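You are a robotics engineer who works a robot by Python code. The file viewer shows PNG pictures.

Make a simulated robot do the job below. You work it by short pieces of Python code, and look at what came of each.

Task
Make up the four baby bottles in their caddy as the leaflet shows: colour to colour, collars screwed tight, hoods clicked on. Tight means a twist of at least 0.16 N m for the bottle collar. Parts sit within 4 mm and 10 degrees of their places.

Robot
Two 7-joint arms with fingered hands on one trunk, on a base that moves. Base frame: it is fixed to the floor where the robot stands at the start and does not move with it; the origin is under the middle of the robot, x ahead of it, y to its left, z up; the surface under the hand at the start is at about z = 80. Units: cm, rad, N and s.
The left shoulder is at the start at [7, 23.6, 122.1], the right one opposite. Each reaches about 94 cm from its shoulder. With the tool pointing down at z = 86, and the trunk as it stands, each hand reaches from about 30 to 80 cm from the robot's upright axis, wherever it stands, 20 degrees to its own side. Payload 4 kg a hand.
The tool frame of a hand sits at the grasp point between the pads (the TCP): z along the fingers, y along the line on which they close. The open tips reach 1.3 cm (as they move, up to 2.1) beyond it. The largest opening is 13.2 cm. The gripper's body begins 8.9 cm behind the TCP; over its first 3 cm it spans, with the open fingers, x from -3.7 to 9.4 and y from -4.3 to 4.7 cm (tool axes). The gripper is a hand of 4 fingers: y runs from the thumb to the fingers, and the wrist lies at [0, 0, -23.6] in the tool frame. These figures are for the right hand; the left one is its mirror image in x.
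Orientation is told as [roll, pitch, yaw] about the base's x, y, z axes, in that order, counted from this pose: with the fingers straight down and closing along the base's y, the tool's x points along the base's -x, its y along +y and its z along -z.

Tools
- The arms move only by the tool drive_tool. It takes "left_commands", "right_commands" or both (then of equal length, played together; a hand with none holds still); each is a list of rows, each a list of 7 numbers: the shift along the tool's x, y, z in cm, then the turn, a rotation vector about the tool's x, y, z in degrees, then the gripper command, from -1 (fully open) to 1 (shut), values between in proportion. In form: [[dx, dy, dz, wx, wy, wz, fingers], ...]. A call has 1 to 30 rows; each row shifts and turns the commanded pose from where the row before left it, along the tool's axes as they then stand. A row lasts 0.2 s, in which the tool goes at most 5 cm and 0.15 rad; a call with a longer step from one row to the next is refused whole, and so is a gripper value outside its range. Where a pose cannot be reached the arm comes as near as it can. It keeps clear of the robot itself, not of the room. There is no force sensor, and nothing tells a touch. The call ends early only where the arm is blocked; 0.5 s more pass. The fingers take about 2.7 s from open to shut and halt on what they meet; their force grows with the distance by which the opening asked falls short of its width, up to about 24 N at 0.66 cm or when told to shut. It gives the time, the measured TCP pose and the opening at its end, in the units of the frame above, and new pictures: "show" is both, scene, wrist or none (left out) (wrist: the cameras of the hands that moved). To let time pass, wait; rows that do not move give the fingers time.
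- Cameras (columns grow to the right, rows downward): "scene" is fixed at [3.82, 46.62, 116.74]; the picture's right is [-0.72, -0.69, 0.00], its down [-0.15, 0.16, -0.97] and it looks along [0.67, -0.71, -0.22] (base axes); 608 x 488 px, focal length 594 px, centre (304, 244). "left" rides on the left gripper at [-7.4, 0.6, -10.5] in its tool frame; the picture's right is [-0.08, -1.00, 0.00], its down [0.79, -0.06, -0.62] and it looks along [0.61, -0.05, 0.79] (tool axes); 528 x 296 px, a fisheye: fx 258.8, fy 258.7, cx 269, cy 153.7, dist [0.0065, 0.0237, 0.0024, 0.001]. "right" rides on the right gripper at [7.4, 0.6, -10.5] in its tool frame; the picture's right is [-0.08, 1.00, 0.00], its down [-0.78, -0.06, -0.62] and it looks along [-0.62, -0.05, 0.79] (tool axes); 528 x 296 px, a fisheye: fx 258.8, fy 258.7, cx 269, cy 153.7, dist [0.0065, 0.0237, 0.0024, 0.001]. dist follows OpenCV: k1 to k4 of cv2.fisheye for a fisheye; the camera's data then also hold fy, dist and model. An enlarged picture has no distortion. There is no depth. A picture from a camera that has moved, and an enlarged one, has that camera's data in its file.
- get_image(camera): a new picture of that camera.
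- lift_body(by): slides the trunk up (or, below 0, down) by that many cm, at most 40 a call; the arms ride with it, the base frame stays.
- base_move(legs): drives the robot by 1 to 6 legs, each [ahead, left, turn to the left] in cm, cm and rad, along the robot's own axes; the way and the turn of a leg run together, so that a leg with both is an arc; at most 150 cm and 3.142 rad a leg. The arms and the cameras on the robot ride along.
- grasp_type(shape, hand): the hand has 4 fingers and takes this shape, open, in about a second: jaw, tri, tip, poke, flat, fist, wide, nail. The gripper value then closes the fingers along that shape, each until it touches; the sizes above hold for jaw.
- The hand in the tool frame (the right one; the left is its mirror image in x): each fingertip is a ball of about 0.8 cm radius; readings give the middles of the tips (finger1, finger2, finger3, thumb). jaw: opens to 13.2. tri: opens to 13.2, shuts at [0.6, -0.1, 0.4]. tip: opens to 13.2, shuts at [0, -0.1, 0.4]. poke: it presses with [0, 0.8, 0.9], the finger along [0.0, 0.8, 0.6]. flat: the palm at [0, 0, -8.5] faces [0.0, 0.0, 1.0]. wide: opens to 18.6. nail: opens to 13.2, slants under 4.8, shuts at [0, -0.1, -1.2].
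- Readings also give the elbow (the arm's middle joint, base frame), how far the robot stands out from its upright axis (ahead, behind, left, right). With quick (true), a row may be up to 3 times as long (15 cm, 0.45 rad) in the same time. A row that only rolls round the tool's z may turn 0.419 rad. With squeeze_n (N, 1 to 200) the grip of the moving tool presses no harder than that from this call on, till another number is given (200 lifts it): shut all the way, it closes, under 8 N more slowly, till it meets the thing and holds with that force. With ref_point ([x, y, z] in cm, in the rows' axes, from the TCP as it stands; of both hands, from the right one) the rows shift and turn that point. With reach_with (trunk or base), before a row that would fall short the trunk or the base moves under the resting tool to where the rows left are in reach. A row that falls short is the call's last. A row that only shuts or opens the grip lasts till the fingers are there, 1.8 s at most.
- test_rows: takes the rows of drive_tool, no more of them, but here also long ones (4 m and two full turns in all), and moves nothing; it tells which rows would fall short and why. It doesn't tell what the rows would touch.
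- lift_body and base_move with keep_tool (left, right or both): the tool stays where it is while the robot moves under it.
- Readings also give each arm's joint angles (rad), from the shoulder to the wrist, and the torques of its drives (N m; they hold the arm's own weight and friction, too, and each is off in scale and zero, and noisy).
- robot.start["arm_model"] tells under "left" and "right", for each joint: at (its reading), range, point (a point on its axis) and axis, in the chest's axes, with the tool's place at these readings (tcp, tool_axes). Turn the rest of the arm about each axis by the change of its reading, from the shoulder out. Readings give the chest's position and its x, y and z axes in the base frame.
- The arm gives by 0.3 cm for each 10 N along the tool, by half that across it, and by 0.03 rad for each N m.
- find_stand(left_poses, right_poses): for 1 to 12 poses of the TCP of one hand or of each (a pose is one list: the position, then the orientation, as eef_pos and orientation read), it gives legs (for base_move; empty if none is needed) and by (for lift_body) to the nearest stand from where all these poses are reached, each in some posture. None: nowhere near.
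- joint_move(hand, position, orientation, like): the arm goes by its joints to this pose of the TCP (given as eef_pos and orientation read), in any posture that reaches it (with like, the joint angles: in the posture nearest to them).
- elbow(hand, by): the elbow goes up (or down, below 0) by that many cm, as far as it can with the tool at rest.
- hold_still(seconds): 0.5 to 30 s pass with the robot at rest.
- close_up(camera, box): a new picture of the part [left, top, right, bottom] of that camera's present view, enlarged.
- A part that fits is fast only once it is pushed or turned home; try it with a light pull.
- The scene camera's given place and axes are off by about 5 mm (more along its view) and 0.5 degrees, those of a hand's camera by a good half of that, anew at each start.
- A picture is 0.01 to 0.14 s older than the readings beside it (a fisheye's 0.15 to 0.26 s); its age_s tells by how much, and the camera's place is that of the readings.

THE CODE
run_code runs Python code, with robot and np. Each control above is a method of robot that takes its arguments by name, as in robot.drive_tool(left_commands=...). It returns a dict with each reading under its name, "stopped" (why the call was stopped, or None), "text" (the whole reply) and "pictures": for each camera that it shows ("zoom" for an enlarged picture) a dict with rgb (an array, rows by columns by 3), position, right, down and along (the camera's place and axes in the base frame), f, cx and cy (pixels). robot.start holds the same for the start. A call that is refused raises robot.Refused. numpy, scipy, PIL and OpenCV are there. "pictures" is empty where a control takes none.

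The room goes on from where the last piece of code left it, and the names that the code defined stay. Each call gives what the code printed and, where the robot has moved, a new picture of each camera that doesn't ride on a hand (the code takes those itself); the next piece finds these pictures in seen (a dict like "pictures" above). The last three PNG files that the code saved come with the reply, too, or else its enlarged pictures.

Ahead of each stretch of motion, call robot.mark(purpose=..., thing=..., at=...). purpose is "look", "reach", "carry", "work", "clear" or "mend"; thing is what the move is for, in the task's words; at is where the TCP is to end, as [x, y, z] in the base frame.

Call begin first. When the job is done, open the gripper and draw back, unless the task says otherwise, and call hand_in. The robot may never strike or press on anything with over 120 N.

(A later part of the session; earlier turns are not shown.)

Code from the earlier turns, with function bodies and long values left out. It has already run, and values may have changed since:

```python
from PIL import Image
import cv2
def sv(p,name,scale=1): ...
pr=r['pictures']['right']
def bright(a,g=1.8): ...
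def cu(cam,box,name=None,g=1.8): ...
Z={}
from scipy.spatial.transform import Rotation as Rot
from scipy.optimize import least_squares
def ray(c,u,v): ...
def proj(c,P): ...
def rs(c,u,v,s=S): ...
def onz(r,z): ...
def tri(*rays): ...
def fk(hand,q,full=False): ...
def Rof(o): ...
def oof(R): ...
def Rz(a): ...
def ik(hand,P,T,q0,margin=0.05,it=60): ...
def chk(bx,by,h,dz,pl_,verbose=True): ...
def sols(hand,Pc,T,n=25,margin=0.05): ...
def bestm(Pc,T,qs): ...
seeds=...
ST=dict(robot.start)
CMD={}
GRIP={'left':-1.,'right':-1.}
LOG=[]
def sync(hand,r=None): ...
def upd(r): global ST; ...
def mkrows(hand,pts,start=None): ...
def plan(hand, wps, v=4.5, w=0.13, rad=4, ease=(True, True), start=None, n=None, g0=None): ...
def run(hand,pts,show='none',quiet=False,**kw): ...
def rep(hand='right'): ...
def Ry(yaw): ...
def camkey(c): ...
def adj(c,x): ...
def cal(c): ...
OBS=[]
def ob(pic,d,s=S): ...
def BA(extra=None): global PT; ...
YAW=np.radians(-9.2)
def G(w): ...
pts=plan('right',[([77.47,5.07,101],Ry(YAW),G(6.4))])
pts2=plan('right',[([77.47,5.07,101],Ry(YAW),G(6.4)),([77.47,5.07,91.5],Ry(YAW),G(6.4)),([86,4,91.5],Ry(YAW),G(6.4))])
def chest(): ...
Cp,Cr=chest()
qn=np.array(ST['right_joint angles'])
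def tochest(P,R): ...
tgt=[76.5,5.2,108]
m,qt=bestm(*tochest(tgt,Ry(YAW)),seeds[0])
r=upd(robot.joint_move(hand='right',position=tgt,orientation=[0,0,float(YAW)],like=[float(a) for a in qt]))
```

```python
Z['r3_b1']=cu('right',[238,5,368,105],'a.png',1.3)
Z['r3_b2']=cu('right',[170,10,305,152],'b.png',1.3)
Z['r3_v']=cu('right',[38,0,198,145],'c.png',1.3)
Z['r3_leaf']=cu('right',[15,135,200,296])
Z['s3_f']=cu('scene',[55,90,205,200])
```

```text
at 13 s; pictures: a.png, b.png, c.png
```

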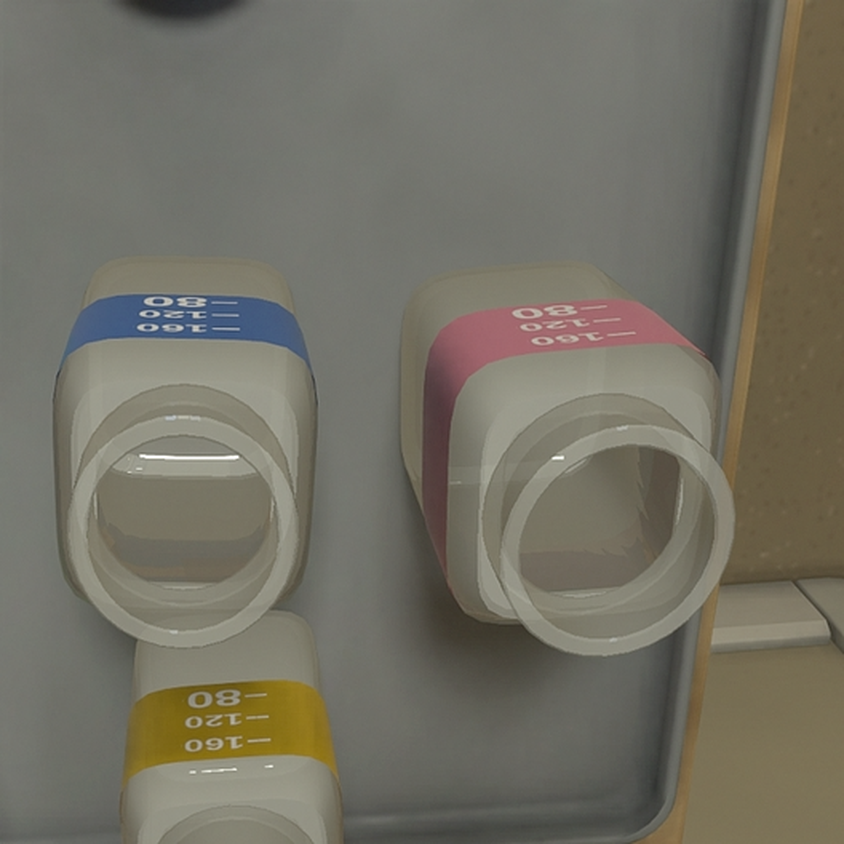

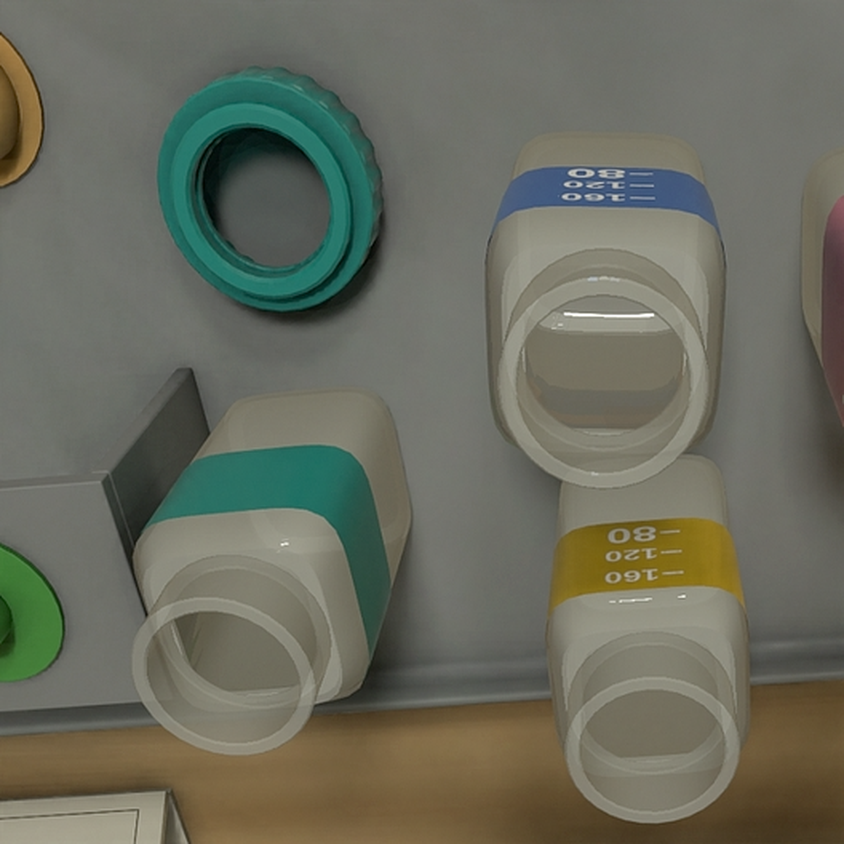

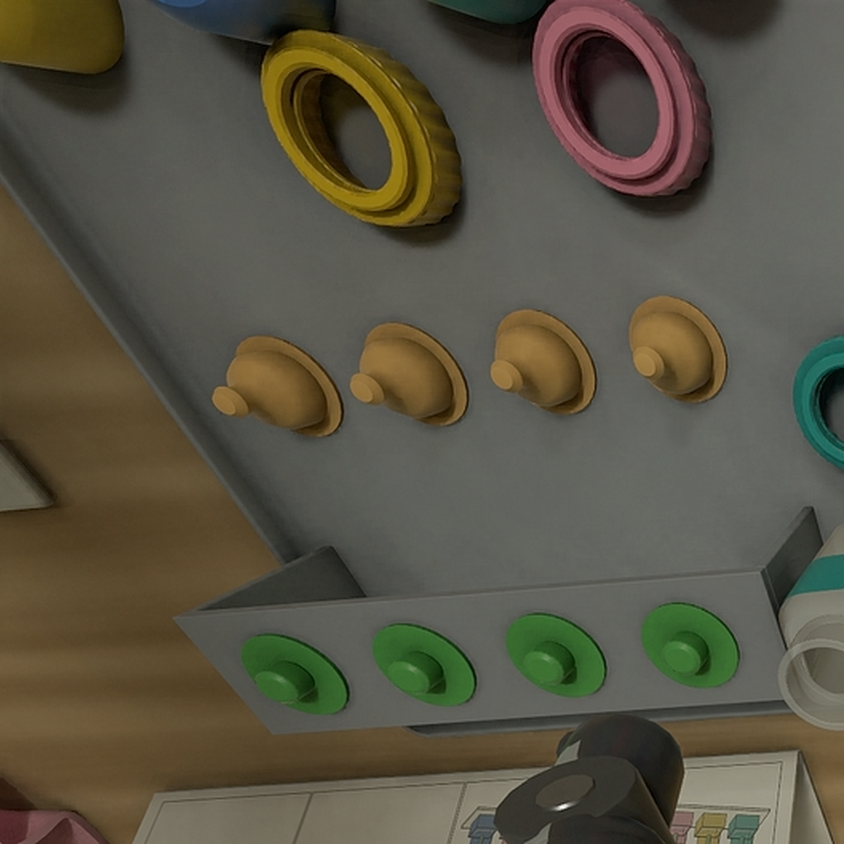

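```python
ob('r3_b1',{'Bb':(183,533),'Bp':(617,541)})
ob('r3_b2',{'Bb':(604,383),'By':(653,750),'Bt':(224,676),'Ct':(260,201),'rkNL':(104,474)})
ob('r3_v',{'T4':(225,402),'T3':(363,388),'T2':(504,376),'T1':(647,361),'V4':(277,687),'V3':(408,678),'V2':(544,667),'V1':(682,657),'rkNR':(174,618),'rkNL':(762,572),'Cy':(340,129),'Cp':(614,94)})
ob('s_v',{'Cy':(742,501),'Cp':(438,592)})
OBS[:]=[o for o in OBS if not(o[0]=='r0_leaf' and o[1]=='rkNR')]
SD=BA()
for n in PT:
    if n[0] in 'BCHTV': print(n,PT[n],SD[n])
def rect(c,ctr,half,z,ppc=50,yaw=YAW):
    n=int(2*half*ppc); a=(np.arange(n)+.5)/ppc-half; A,B=np.meshgrid(a,a)
    e1=np.array([np.sin(yaw),-np.cos(yaw),0]); e2=np.array([np.cos(yaw),np.sin(yaw),0])
    P=np.array([ctr[0],ctr[1],z])+A[...,None]*e1-B[...,None]*e2
    uv=proj(c,P.reshape(-1,3)).reshape(n,n,2).astype('float32')-.5
    return cv2.remap(np.ascontiguousarray(c['rgb']),uv[...,0],uv[...,1],cv2.INTER_CUBIC)
def circ(c,r,z=None,n=72):
    a=np.linspace(0,2*np.pi,n); z=c[2] if z is None else z
    return np.stack([c[0]+r*np.cos(a),c[1]+r*np.sin(a),np.full(n,z)],1)
def rsq(c,h,rr,yaw,z):
    P=[]
    for k in range(4):
        a=np.linspace(0,np.pi/2,8); q=np.stack([h-rr+rr*np.cos(a),h-rr+rr*np.sin(a),0*a],1); P.append(q@Rz(yaw+k*np.pi/2).T)
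    P=np.vstack(P+[P[0][:1]]); return P+[c[0],c[1],z]
def over(c,curves,name,g=None,s=1.6,dots=False):
    g=g or (1.8 if camkey(c)=='scene' else 1.3)
    im=cv2.resize(bright(c['rgb'],g),None,fx=s,fy=s,interpolation=cv2.INTER_CUBIC); cc=cal(c)
    for i,cv_ in enumerate(curves):
        uv=proj(cc,cv_)*s-.5
        if len(uv)==1: cv2.drawMarker(im,tuple(int(round(a)) for a in uv[0]),(255,0,0),cv2.MARKER_CROSS,14,1)
        elif dots:
            for p in uv[::2]: cv2.circle(im,tuple((p*16).astype(int)),16,(255,0,0),-1,cv2.LINE_AA,4)
        else: cv2.polylines(im,[(uv*16).astype(np.int32)],False,(255,0,0),1,cv2.LINE_AA,4)
    if name: Image.fromarray(im).save(name)
    return im
cur=[]
for n in('Bb','Bp','By','Bt'):
    p=PT[n]; cur+=[circ(p,2.0),circ(p,2.0,p[2]-2.1),rsq(p,2.5,1.0,YAW,p[2]-3.6),rsq(p,2.5,1.0,YAW,p[2]-7.3),rsq(p,2.5,1.0,YAW,p[2]-12.1)]
over(Z['s_b'],cur,'a.png');over(Z['r3_b1'],cur,'b.png');over(Z['r3_b2'],cur,'c.png')
```

```text
scene [-0.04  0.2  -0.07] [-0.31 -0.62  0.1 ] sd [0.28 0.29 0.3 ] [0.11 0.13 0.09]
right [ 0.15  0.06 -0.03] [0.   0.04 0.24] sd [0.21 0.22 0.24] [0.14 0.1  0.11]
rms 0.5300076221601953 [('r0_leaf', 'T4', array([0.6, 1.6])), ('r3_v', 'rkNL', array([-0.3, -2.2])), ('r3_v', 'Cp', array([-2.3, -0. ])), ('r_tray', 'Cb', array([0.9, 1.6]))]
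Bb [77.57  5.06 92.93] [0.19 0.21 0.28]
Bp [79.54 12.53 92.93] [0.19 0.21 0.28]
Bt [81.88 -4.8  92.95] [0.19 0.21 0.28]
By [86.14  4.12 92.93] [0.19 0.21 0.29]
Cb [67.5   7.29 83.  ] [0.2  0.21 0.28]
Cp [62.98 -7.21 83.01] [0.2  0.21 0.28]
Ct [74.36 -3.04 83.01] [0.19 0.21 0.28]
Cy [ 61.54 -17.1   83.02] [0.2  0.21 0.28]
Hp [58.74 -2.13 84.4 ] [0.2  0.21 0.28]
Hy [ 55.05 -25.88  84.39] [0.21 0.22 0.28]
T1 [ 70.63 -10.05  84.06] [0.19 0.21 0.28]
T2 [ 69.68 -15.99  84.06] [0.19 0.21 0.28]
T3 [ 68.73 -21.93  84.06] [0.2  0.21 0.28]
T4 [ 67.79 -27.89  84.05] [0.2  0.21 0.28]
V1 [ 80.5  -11.67  90.2 ] [0.19 0.21 0.29]
V2 [ 79.55 -17.6   90.21] [0.19 0.21 0.29]
V3 [ 78.6  -23.53  90.21] [0.19 0.21 0.29]
V4 [ 77.66 -29.48  90.2 ] [0.19 0.21 0.29]
at 13 s; pictures: a.png, b.png, c.png
```

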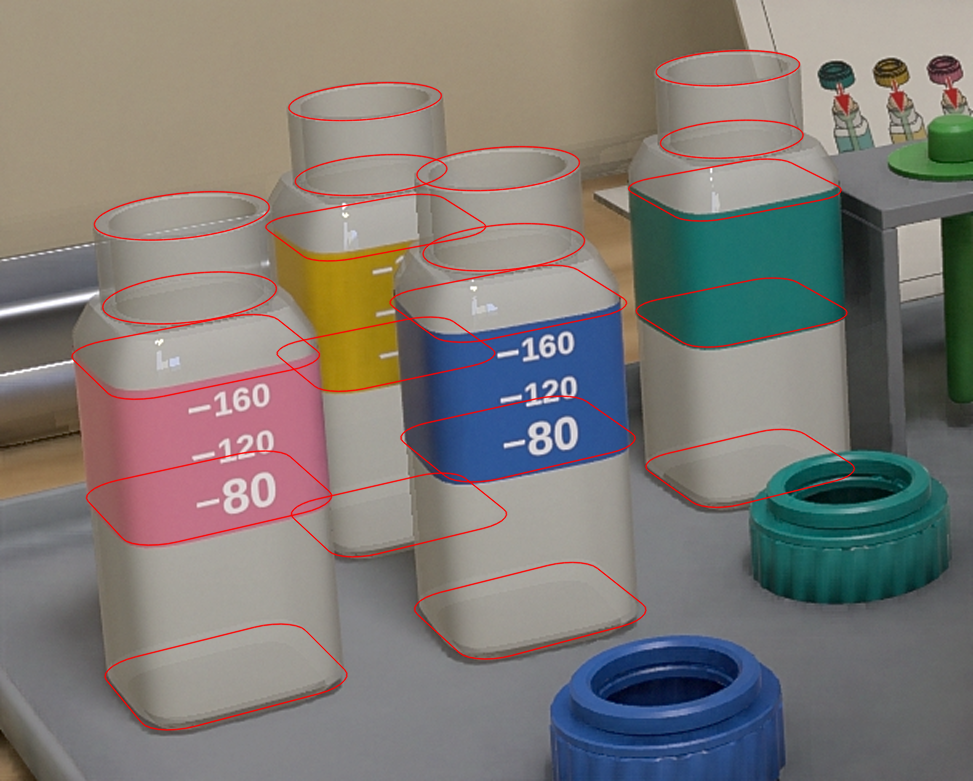

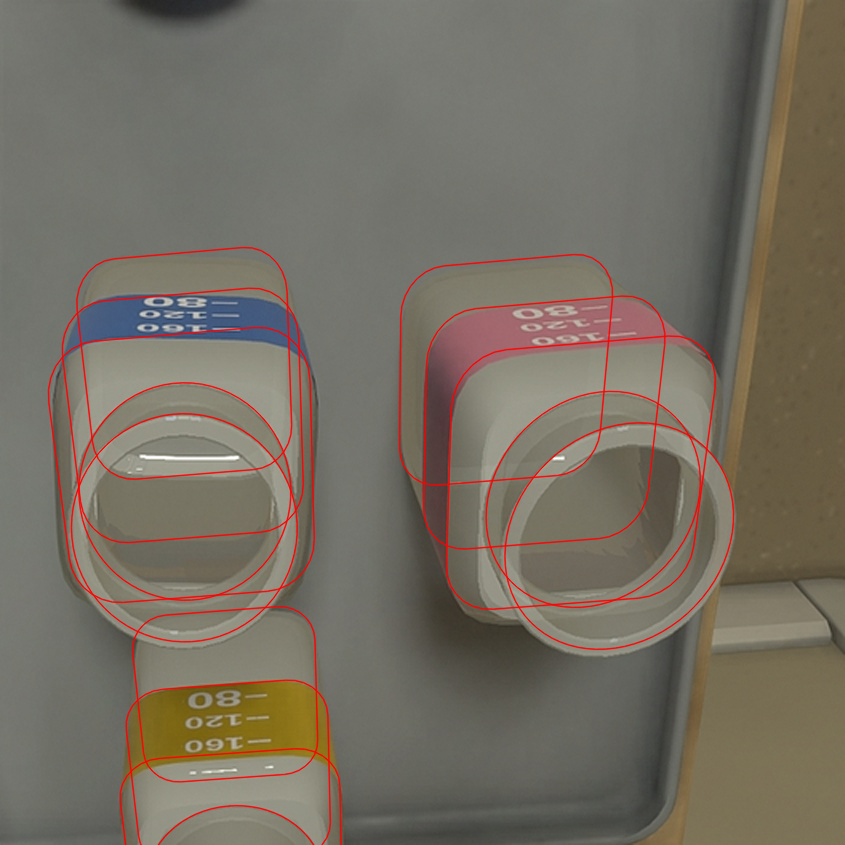

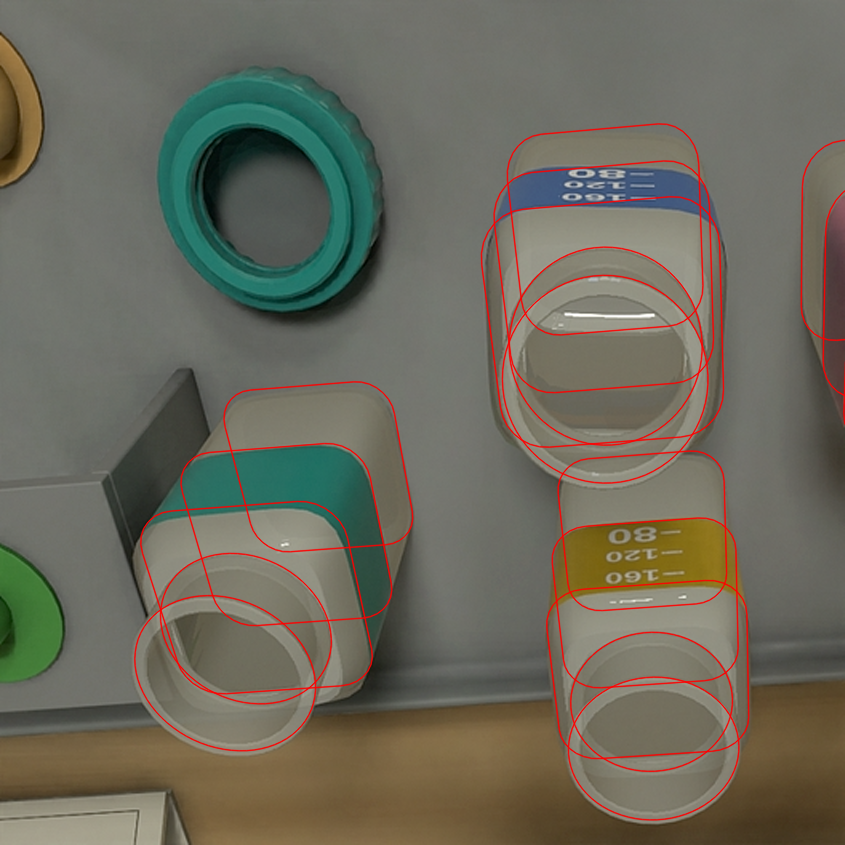

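```python
from scipy.ndimage import map_coordinates, gaussian_filter
_LAB={}
def lab(c):
    k=id(c['rgb'])
    if k not in _LAB:
        a=cv2.cvtColor((np.asarray(c['rgb'])/255.).astype('float32'),cv2.COLOR_RGB2LAB)
        _LAB[k]=(c['rgb'],gaussian_filter(a,(0.8,0.8,0)))
    return _LAB[k][1]
def findedge(c,uv,nrm,W,thr=0.6,wl=1.0):
    L=lab(c); s=np.arange(-W-1,W+1.01,.25); tn=np.stack([-nrm[:,1],nrm[:,0]],1); prof=0
    for o in(-1.2,0,1.2):
        q=uv[:,None]+s[None,:,None]*nrm[:,None]+o*tn[:,None]-.5
        prof=prof+np.stack([map_coordinates(L[...,i],[q[...,1],q[...,0]],order=1,mode='nearest') for i in range(3)],-1)/3
    g=np.linalg.norm((prof[:,8:]-prof[:,:-8])*[wl,1,1],axis=-1)/2; s=s[4:-4]
    loc=np.zeros_like(g,bool); loc[:,1:-1]=(g[:,1:-1]>=g[:,2:])&(g[:,1:-1]>=g[:,:-2])
    sc_=np.where(loc,np.sqrt(g)*np.exp(-.5*(s/(0.8*W))**2),0); i=sc_.argmax(1); gi=g[np.arange(len(i)),i]
    H,Wd=L.shape[:2]; ok=(sc_.max(1)>0)&(gi>thr)&(uv[:,0]>2)&(uv[:,0]<Wd-2)&(uv[:,1]>2)&(uv[:,1]<H-2)
    return uv+s[i][:,None]*nrm,ok
# a curve: (points, tangents, mask)
def cv_loop(P,cam=None,ctr=None,side=0,lim=0.15):
    T=np.gradient(P,axis=0); m=np.ones(len(P),bool)
    if side:
        n=np.stack([T[:,1],-T[:,0],0*T[:,0]],1); n/=np.linalg.norm(n,axis=1)[:,None]+1e-9
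        v=cam-P; v[:,2]=0; v/=np.linalg.norm(v,axis=1)[:,None]; m=side*(n*v).sum(1)>lim
    return P,T,m
def cv_sil(c,r,z0,z1,cam,n=8):
    d=cam[:2]-np.array(c[:2]); D=np.linalg.norm(d); a0=np.arctan2(d[1],d[0]); da=np.arccos(min(r/D,1)); out=[]
    for s in(-1,1):
        P=np.array([[c[0]+r*np.cos(a0+s*da),c[1]+r*np.sin(a0+s*da),z] for z in np.linspace(z0,z1,n)]); out.append((P,np.tile([0,0,1.],(n,1)),np.full(n,D>r)))
    return out
def dense(P,n=90):
    d=np.r_[0,np.cumsum(np.linalg.norm(np.diff(P,axis=0),axis=1))]; s=np.linspace(0,d[-1],n)
    return np.stack([np.interp(s,d,P[:,i]) for i in range(3)],1)
def efit(pics,model,x0,Ws=(7,5,3,2,2),prior=None,thr=0.6,wl=1.0,camf=None,verbose=True):
    x=np.array(x0,float); xp=x.copy(); camf=camf or (lambda c,x: cal(c)); cams0=[camf(c,x) for c in pics]
    dyn=camf.__code__.co_name=='camdyn'
    for W in Ws:
        data=[]
        for c in pics:
            cc=camf(c,x); cs=model(x,cc['position'],c); P,T,m=[np.concatenate([a[i] for a in cs]) for i in range(3)]
            uv=proj(cc,P); t=proj(cc,P+1e-2*T)-uv; t/=np.linalg.norm(t,axis=1)[:,None]+1e-12; nrm=np.stack([t[:,1],-t[:,0]],1)
            e,ok=findedge(c,uv,nrm,W,thr,wl); data.append((e,nrm,ok&m))
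        def res(x):
            out=[]
            for c,c0,(e,nrm,ok) in zip(pics,cams0,data):
                cc=camf(c,x) if dyn else c0; P=np.concatenate([a[0] for a in model(x,cc['position'],c)])
                out.append(((proj(cc,P[ok])-e[ok])*nrm[ok]).sum(1))
            if prior is not None: out.append(np.repeat((x-xp)/np.array(prior)/10,100))
            return np.concatenate(out)
        s=least_squares(res,x,loss='cauchy',f_scale=max(.5,W/4)); x=s.x
    n=sum(d[2].sum() for d in data); rr=s.fun[:n]
    if verbose: print('  fit',np.array2string(x,precision=3),'n',n,'inl %.2f med %.2f'%((abs(rr)<1).mean(),np.median(abs(rr))))
    return x
def show(pic,model,x,name=None,**k):
    cc=cal(pic); cs=model(x,cc['position'],pic); im=cv2.resize(bright(pic['rgb'],1.8 if camkey(pic)=='scene' else 1.3),None,fx=1.6,fy=1.6,interpolation=cv2.INTER_CUBIC)
    for P,T,m in cs:
        if m.any():
            for p in proj(cc,P[m])*1.6-.5: cv2.circle(im,tuple((p*16).astype(int)),17,(255,0,0),-1,cv2.LINE_AA,4)
    if name: Image.fromarray(im).save(name)
    return im
BN=['Bb','Bp','By','Bt']
def m_bottles(x,cam,pic):
    zt,rn,h,rr,d1,d2=x[12:]; cs=[]
    for i in range(4):
        c=np.array([x[3*i],x[3*i+1],zt]); yaw=x[3*i+2]
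        cs+=[cv_loop(circ(c,rn,n=60))]
        cs+=[cv_loop(dense(rsq(c,h,rr,yaw,zt-d)),cam,side=1,lim=.3) for d in(d1,d2)]
    return cs
x0=np.r_[np.ravel([[PT[n][0],PT[n][1],YAW+d] for n,d in zip(BN,(-.08,0,0,0))]),92.93,2.03,2.5,1.0,3.4,7.3]
xb=efit([Z[k] for k in('s_b','r3_b1','r3_b2','r2_b')],m_bottles,x0)
print(np.degrees(xb[2:12:3]))
show(Z['s_b'],m_bottles,xb,'a.png');show(Z['r3_b2'],m_bottles,xb,'b.png');
```

```text
fit [77.653  5.019 -0.254 79.643 12.521 -0.161 86.216  4.09  -0.157 81.991 -4.897 -0.136 92.88   2.05   2.54   1.198  3.373  7.365] n 1341 inl 0.86 med 0.34
[-14.56  -9.2   -8.99  -7.79]
at 13 s; pictures: a.png, b.png
```

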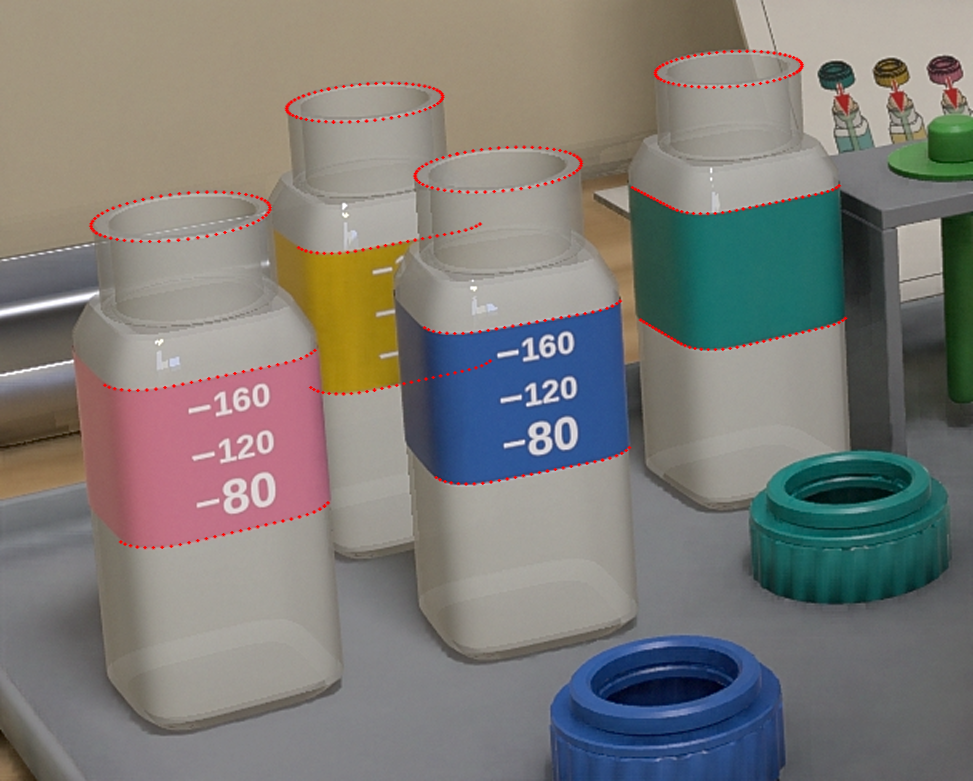

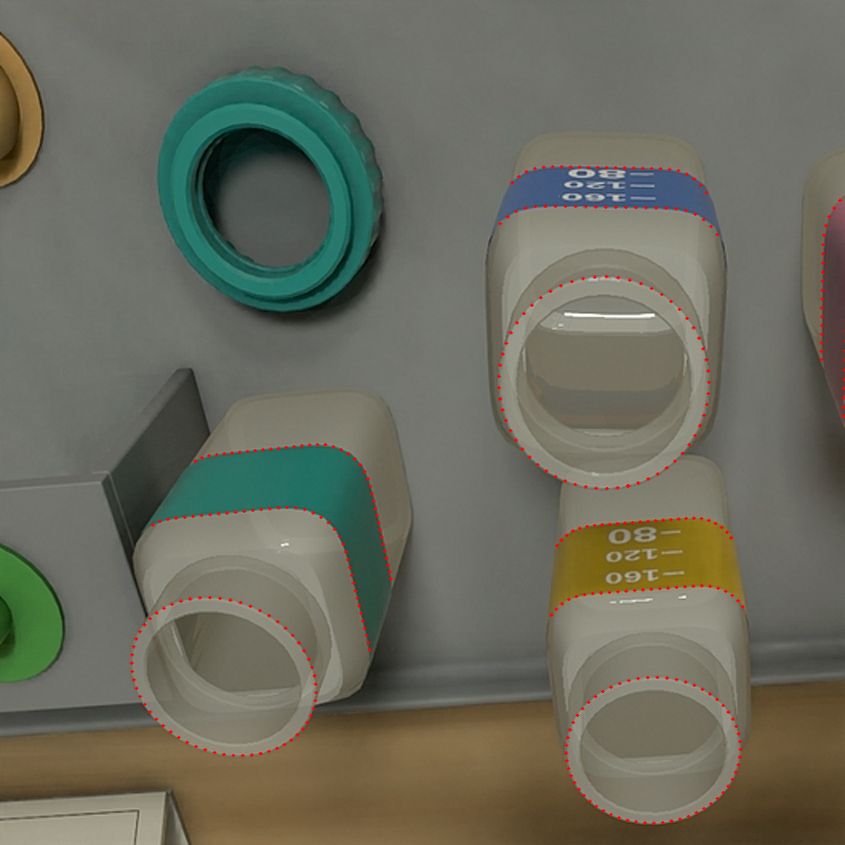

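```python
BOT={n:(np.array([xb[3*i],xb[3*i+1],xb[12]]),xb[3*i+2]) for i,n in enumerate(['blue','pink','yellow','teal'])}
p,yw=BOT['blue']
robot.mark(purpose='reach',thing='blue bottle',at=[p[0],p[1],92.8])
r=run('right',plan('right',[([p[0],p[1],96.5],Ry(yw),G(6.0))],v=2.2))
print(r['right_fingertips'],r['chest position'])
Z['r4']=robot.get_image(camera='right')['pictures']['right']; sv(Z['r4'],'a.png',2)
Z['s4']=cu('scene',[85,190,205,310],'b.png')
Z['r4_b']=cu('right',[170,20,400,250],'c.png',1.3)
```

```text
t 15.3 pos [77.48  4.97 96.35] d [-0.17 -0.05 -0.15] drot deg [0.03 0.11 0.18] w 6.15 
   q [ 1.78  0.38 -2.19  1.33 -1.08  0.31  1.61] tau [24.28 -0.74  6.53 -2.47  0.25 -0.37  0.08]
[[2.28, 3.7, 0.46], [0.0, 3.62, 0.51], [-2.21, 3.69, 0.48], [-0.02, -4.15, 0.37]] [13.49, -0.57, 134.19]
at 15 s; pictures: scene, a.png, b.png, c.png
```

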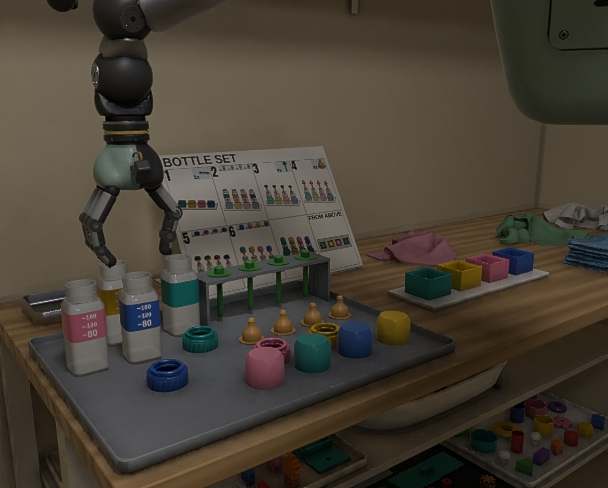

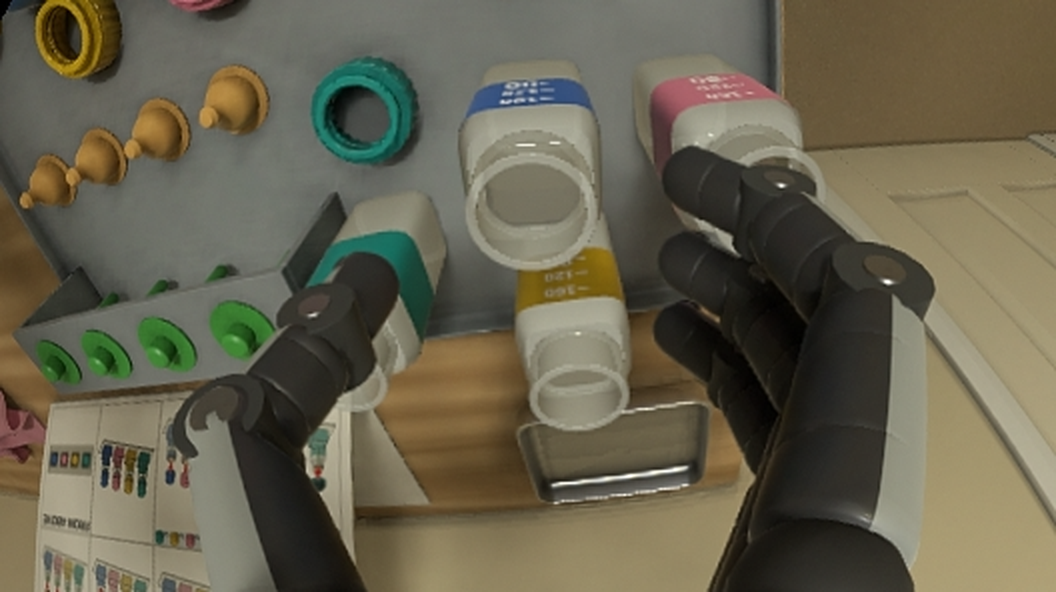

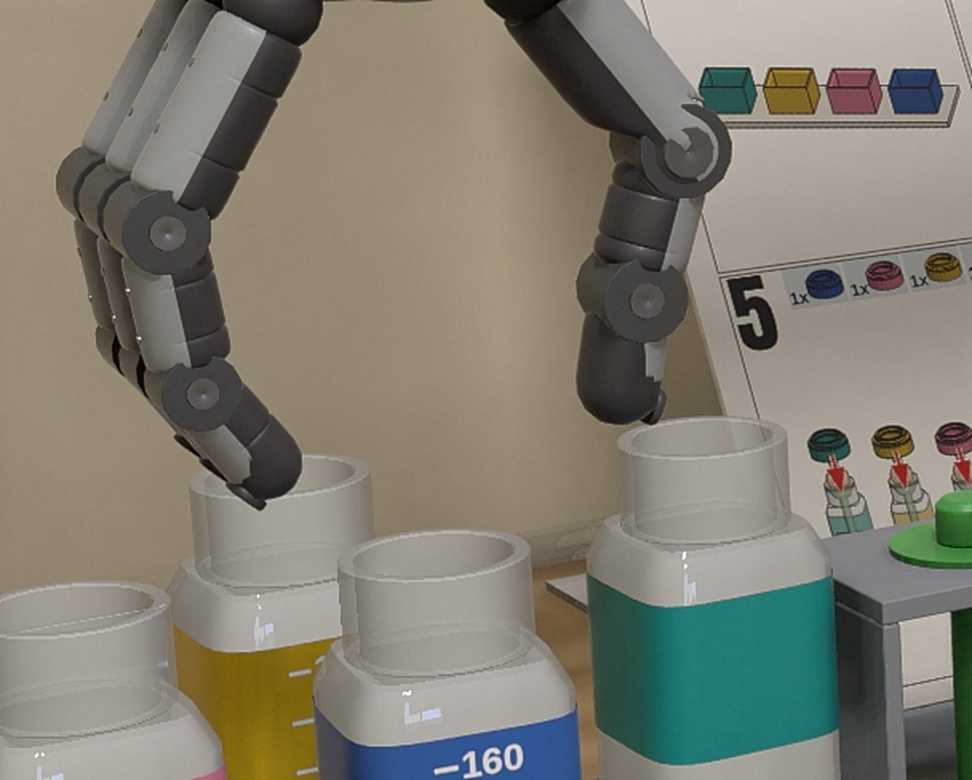

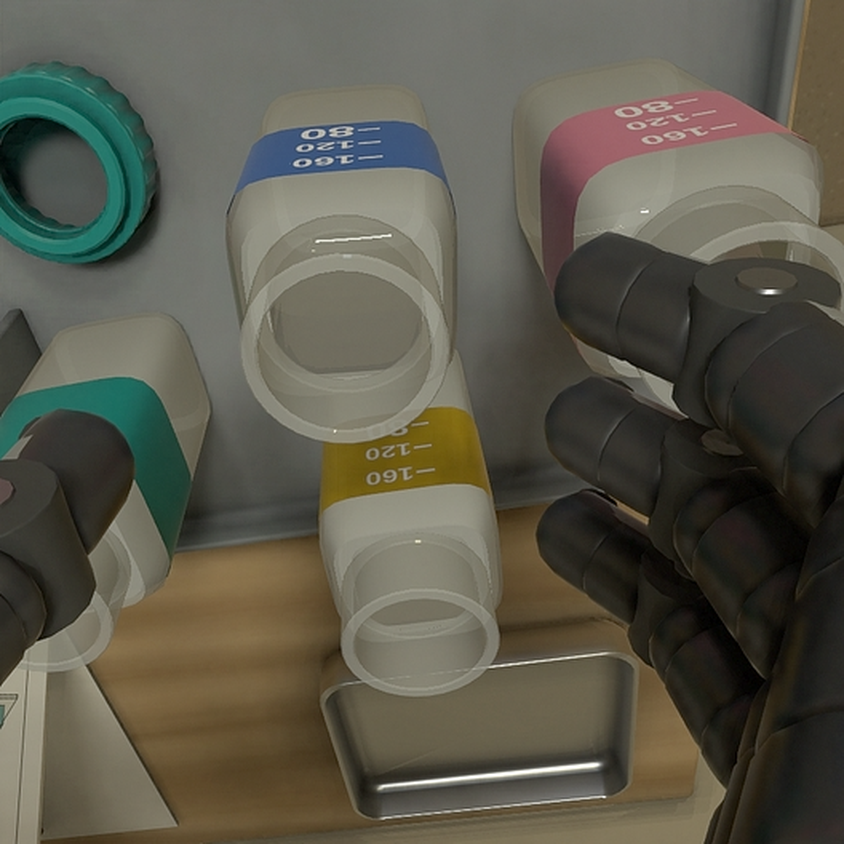

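```python
def pose(r=None,hand='right'):
    r=r or ST; return np.array(r[hand+'_eef_pos'],float),Rof(r[hand+'_orientation'])
MT=[]
def addmt(c,r):
    P,R=pose(r); B=np.array([c['right'],c['down'],c['along']]).T
    MT.append((R.T@(c['position']-P),Rot.from_matrix(R.T@B).as_rotvec()))
addmt(pr,robot.start); addmt(Z['r4'],ST)
for k,l in(('r1',LOG[1]),('r2',LOG[2]),('r3',LOG[3])): addmt(Z[k],{'right_eef_pos':l[2],'right_orientation':l[3]})
print(np.array([m[0] for m in MT]),np.degrees([m[1] for m in MT]))
def sphere_sil(c,r,cam,n=40):
    d=c-cam; D=np.linalg.norm(d); d=d/D; a=np.cross(d,[0,0,1.]); a/=np.linalg.norm(a); b=np.cross(d,a); t=np.linspace(0,2*np.pi,n,endpoint=False)
    N=np.cos(t)[:,None]*a+np.sin(t)[:,None]*b; T=-np.sin(t)[:,None]*a+np.cos(t)[:,None]*b
    return c-d*r*r/D+N*r*np.sqrt(1-r*r/D/D),T,N
P,R=pose(); tips4=np.array(ST['right_fingertips']); tw=P+tips4@R.T; ST4=ST
for k,nm in(('s4','a.png'),('r4_b','b.png')):
    cam=cal(Z[k])['position']; over(Z[k],[sphere_sil(t,.8,cam)[0] for t in tw]+[circ(BOT['blue'][0],2.05)],nm)
```

```text
[[  7.41   0.63 -10.66]
 [  7.27   0.66 -10.75]
 [  7.44   0.54 -10.77]
 [  7.57   0.51 -10.42]
 [  7.37   0.72 -10.58]] [[-28.93 -31.28  90.61]
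 [-29.01 -31.22  90.65]
 [-28.91 -31.22  90.58]
 [-28.92 -31.25  90.49]
 [-28.88 -31.2   90.65]]
at 15 s; pictures: a.png, b.png
```

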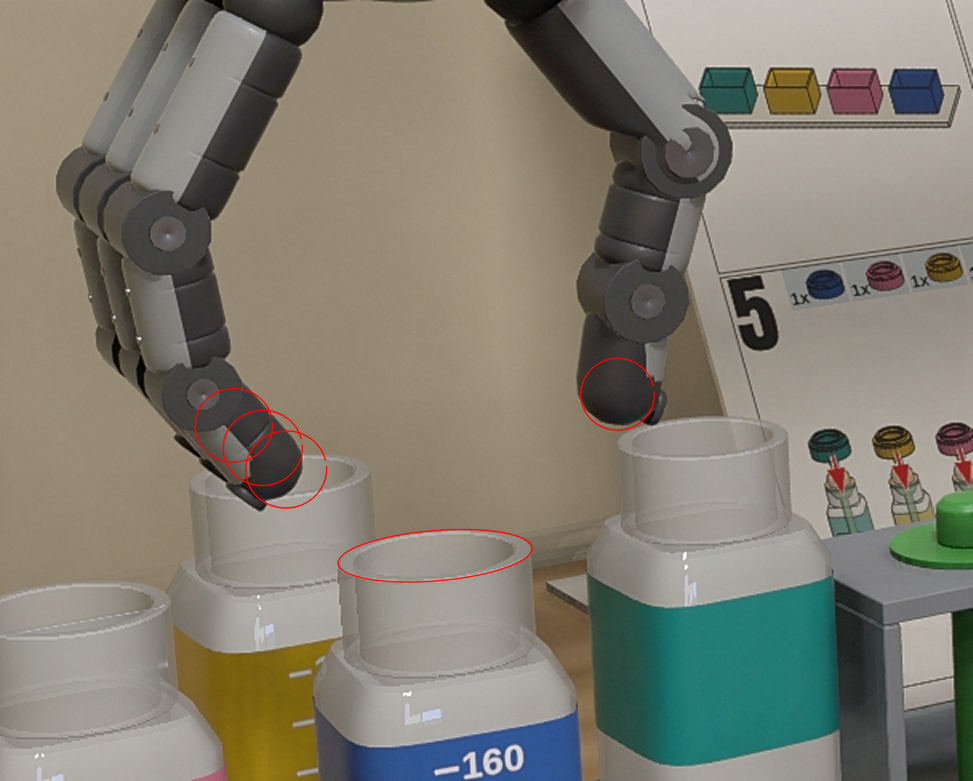

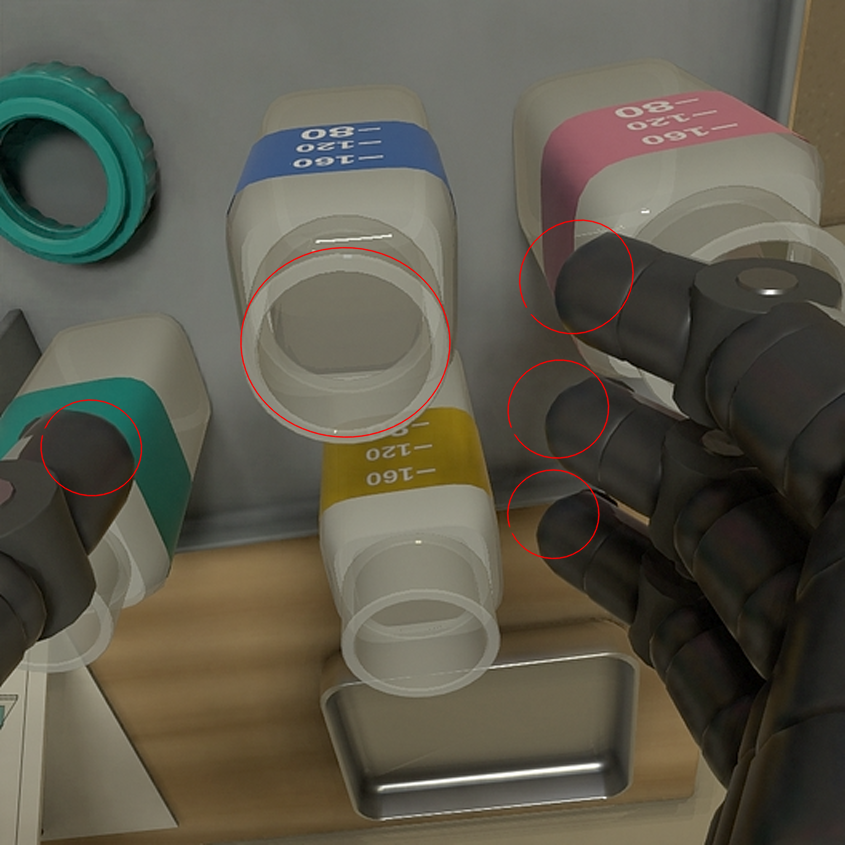

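```python
r=robot.get_image(camera='right'); print({k:v for k,v in r.items() if k!='pictures'})
z=cu('right',[170,20,400,250]); print(z['position'],Z['r4_b']['position'],z['age_s'], np.abs(z['rgb'].astype(float)-Z['r4_b']['rgb']).mean())
print(robot.test_rows(right_commands=[[0,0,0,0,0,0,GRIP['right']]])['text'])
over(z,[sphere_sil(t,.8,cal(z)['position'])[0] for t in tw],'b.png');
```

```text
{'stopped': None, 'text': 'taken', 'taken': ''}
[ 70.62   7.41 107.11] [ 70.62   7.41 107.11] 0.225 2.37272822926232
every row is in reach
right fingertips at the last pose, as now bent (base frame): [[76.4, 9.2, 96.0], [78.6, 8.6, 96.0], [80.8, 8.0, 96.0], [76.6, 1.0, 96.1]]
at 15 s; pictures: scene, b.png
```

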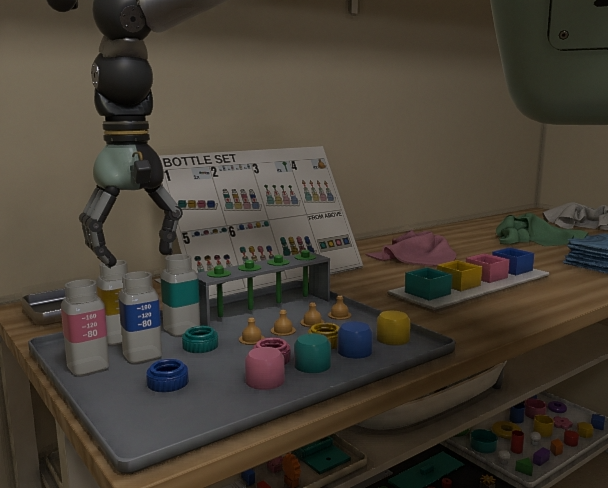

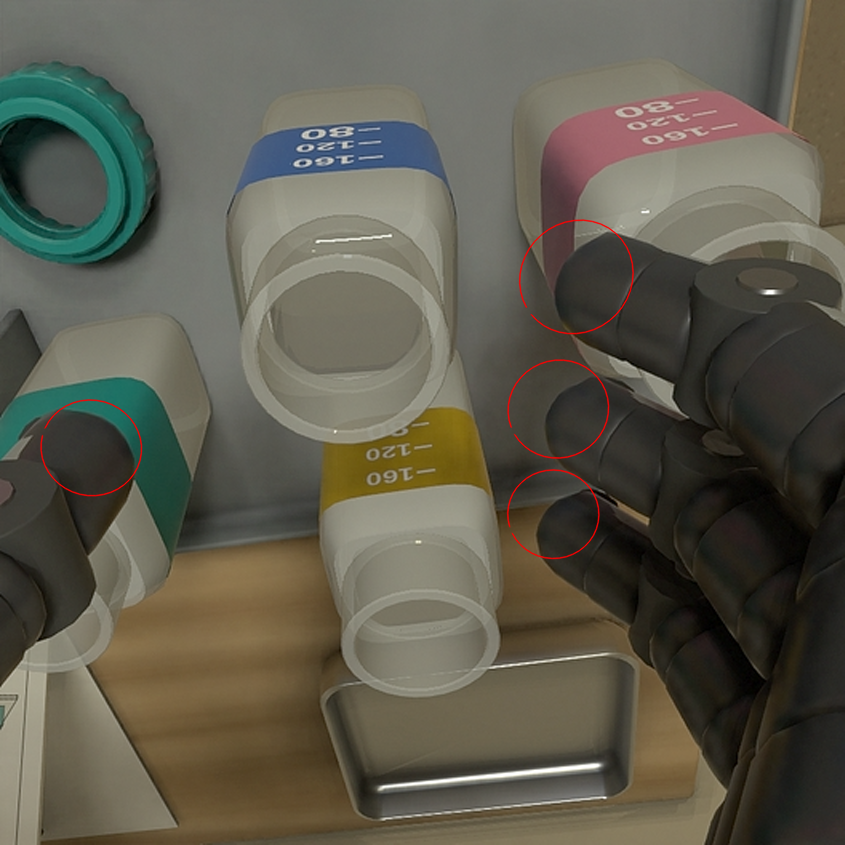

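```python
P,R=pose(robot.start); t0=P+np.array(robot.start['right_fingertips'])@R.T
ims=[over(Z[k],[sphere_sil(t,.8,cal(Z[k])['position'])[0] for t in t0],None) for k in('r0_th','r0_fi')]
Image.fromarray(np.hstack(ims)).resize((1400,700)).save('a.png')
over(Z['s_rf'],[sphere_sil(t,.8,cal(Z['s_rf'])['position'])[0] for t in t0],'b.png');
```

```text
at 15 s; pictures: a.png, b.png
```

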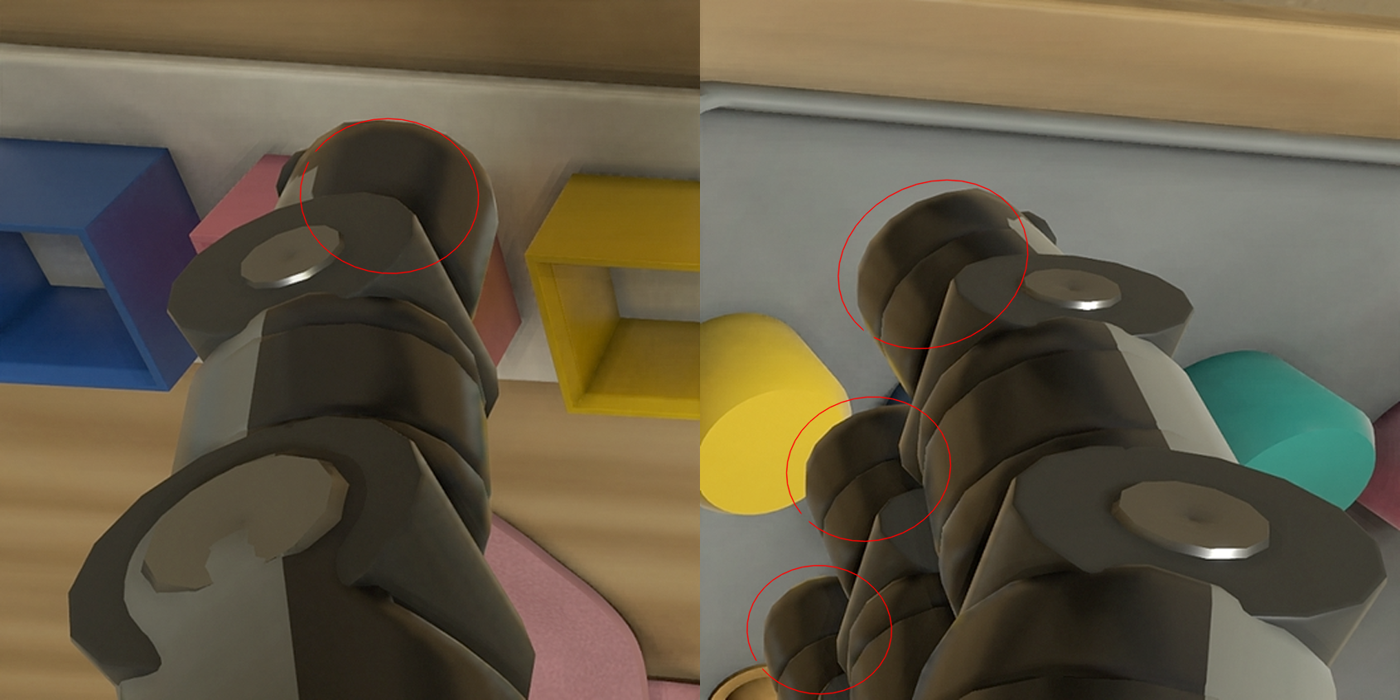

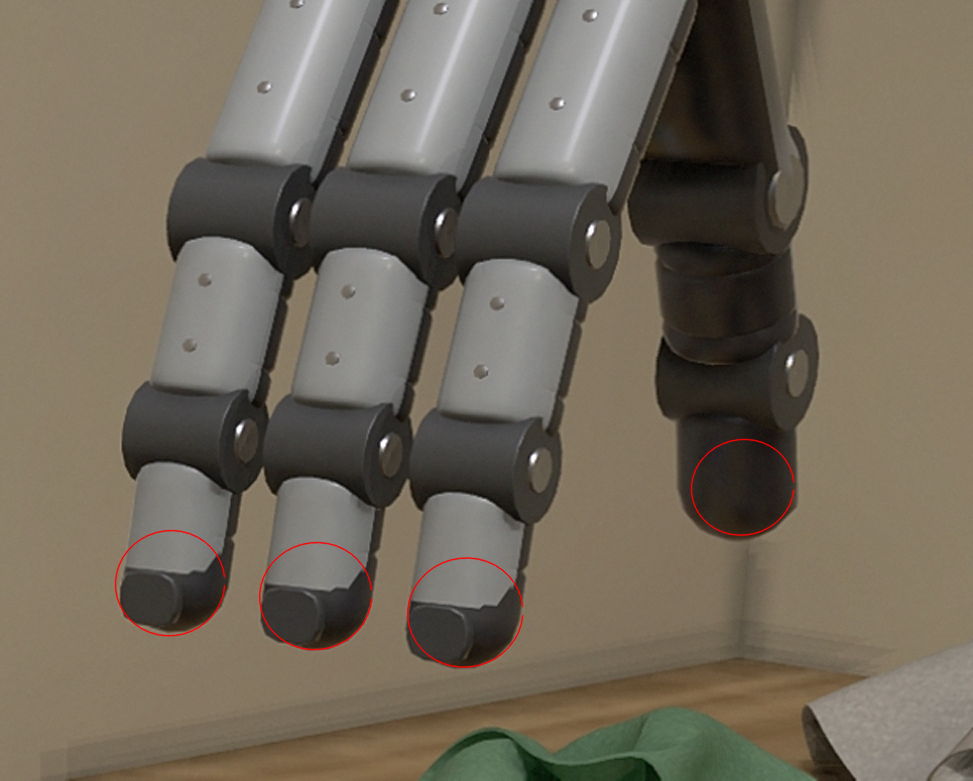

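```python
p,yw=BOT['blue']
def hold(n=1,g=None):
    P,R=CMD['right']; return [(P,R,GRIP['right'] if g is None else g)]*n
tg=np.array([p[0],p[1],92.35])+Ry(yw)[:,1]*0.1
pts=plan('right',[(tg+[0,0,2],Ry(yw),G(5.4)),(tg,Ry(yw),G(5.4))],v=1.2,rad=0)
r=run('right',pts); print(r['right_fingertips'])
Z['s5']=cu('scene',[85,220,205,340],'b.png')
Z['r5_b']=cu('right',[170,20,400,250],'c.png',1.3)
```

```text
t 17.0 pos [77.61  5.2  92.31] d [-0.07  0.08 -0.04] drot deg [0.03 0.11 0.18] w 5.49 
   q [ 1.7   0.35 -2.19  1.28 -1.04  0.27  1.59] tau [24.63 -0.9   6.48 -2.06  0.27 -0.43  0.13]
[[2.32, 3.5, 0.52], [0.03, 3.54, 0.45], [-2.23, 3.44, 0.56], [0.01, -3.67, 0.27]]
at 17 s; pictures: scene, b.png, c.png
```

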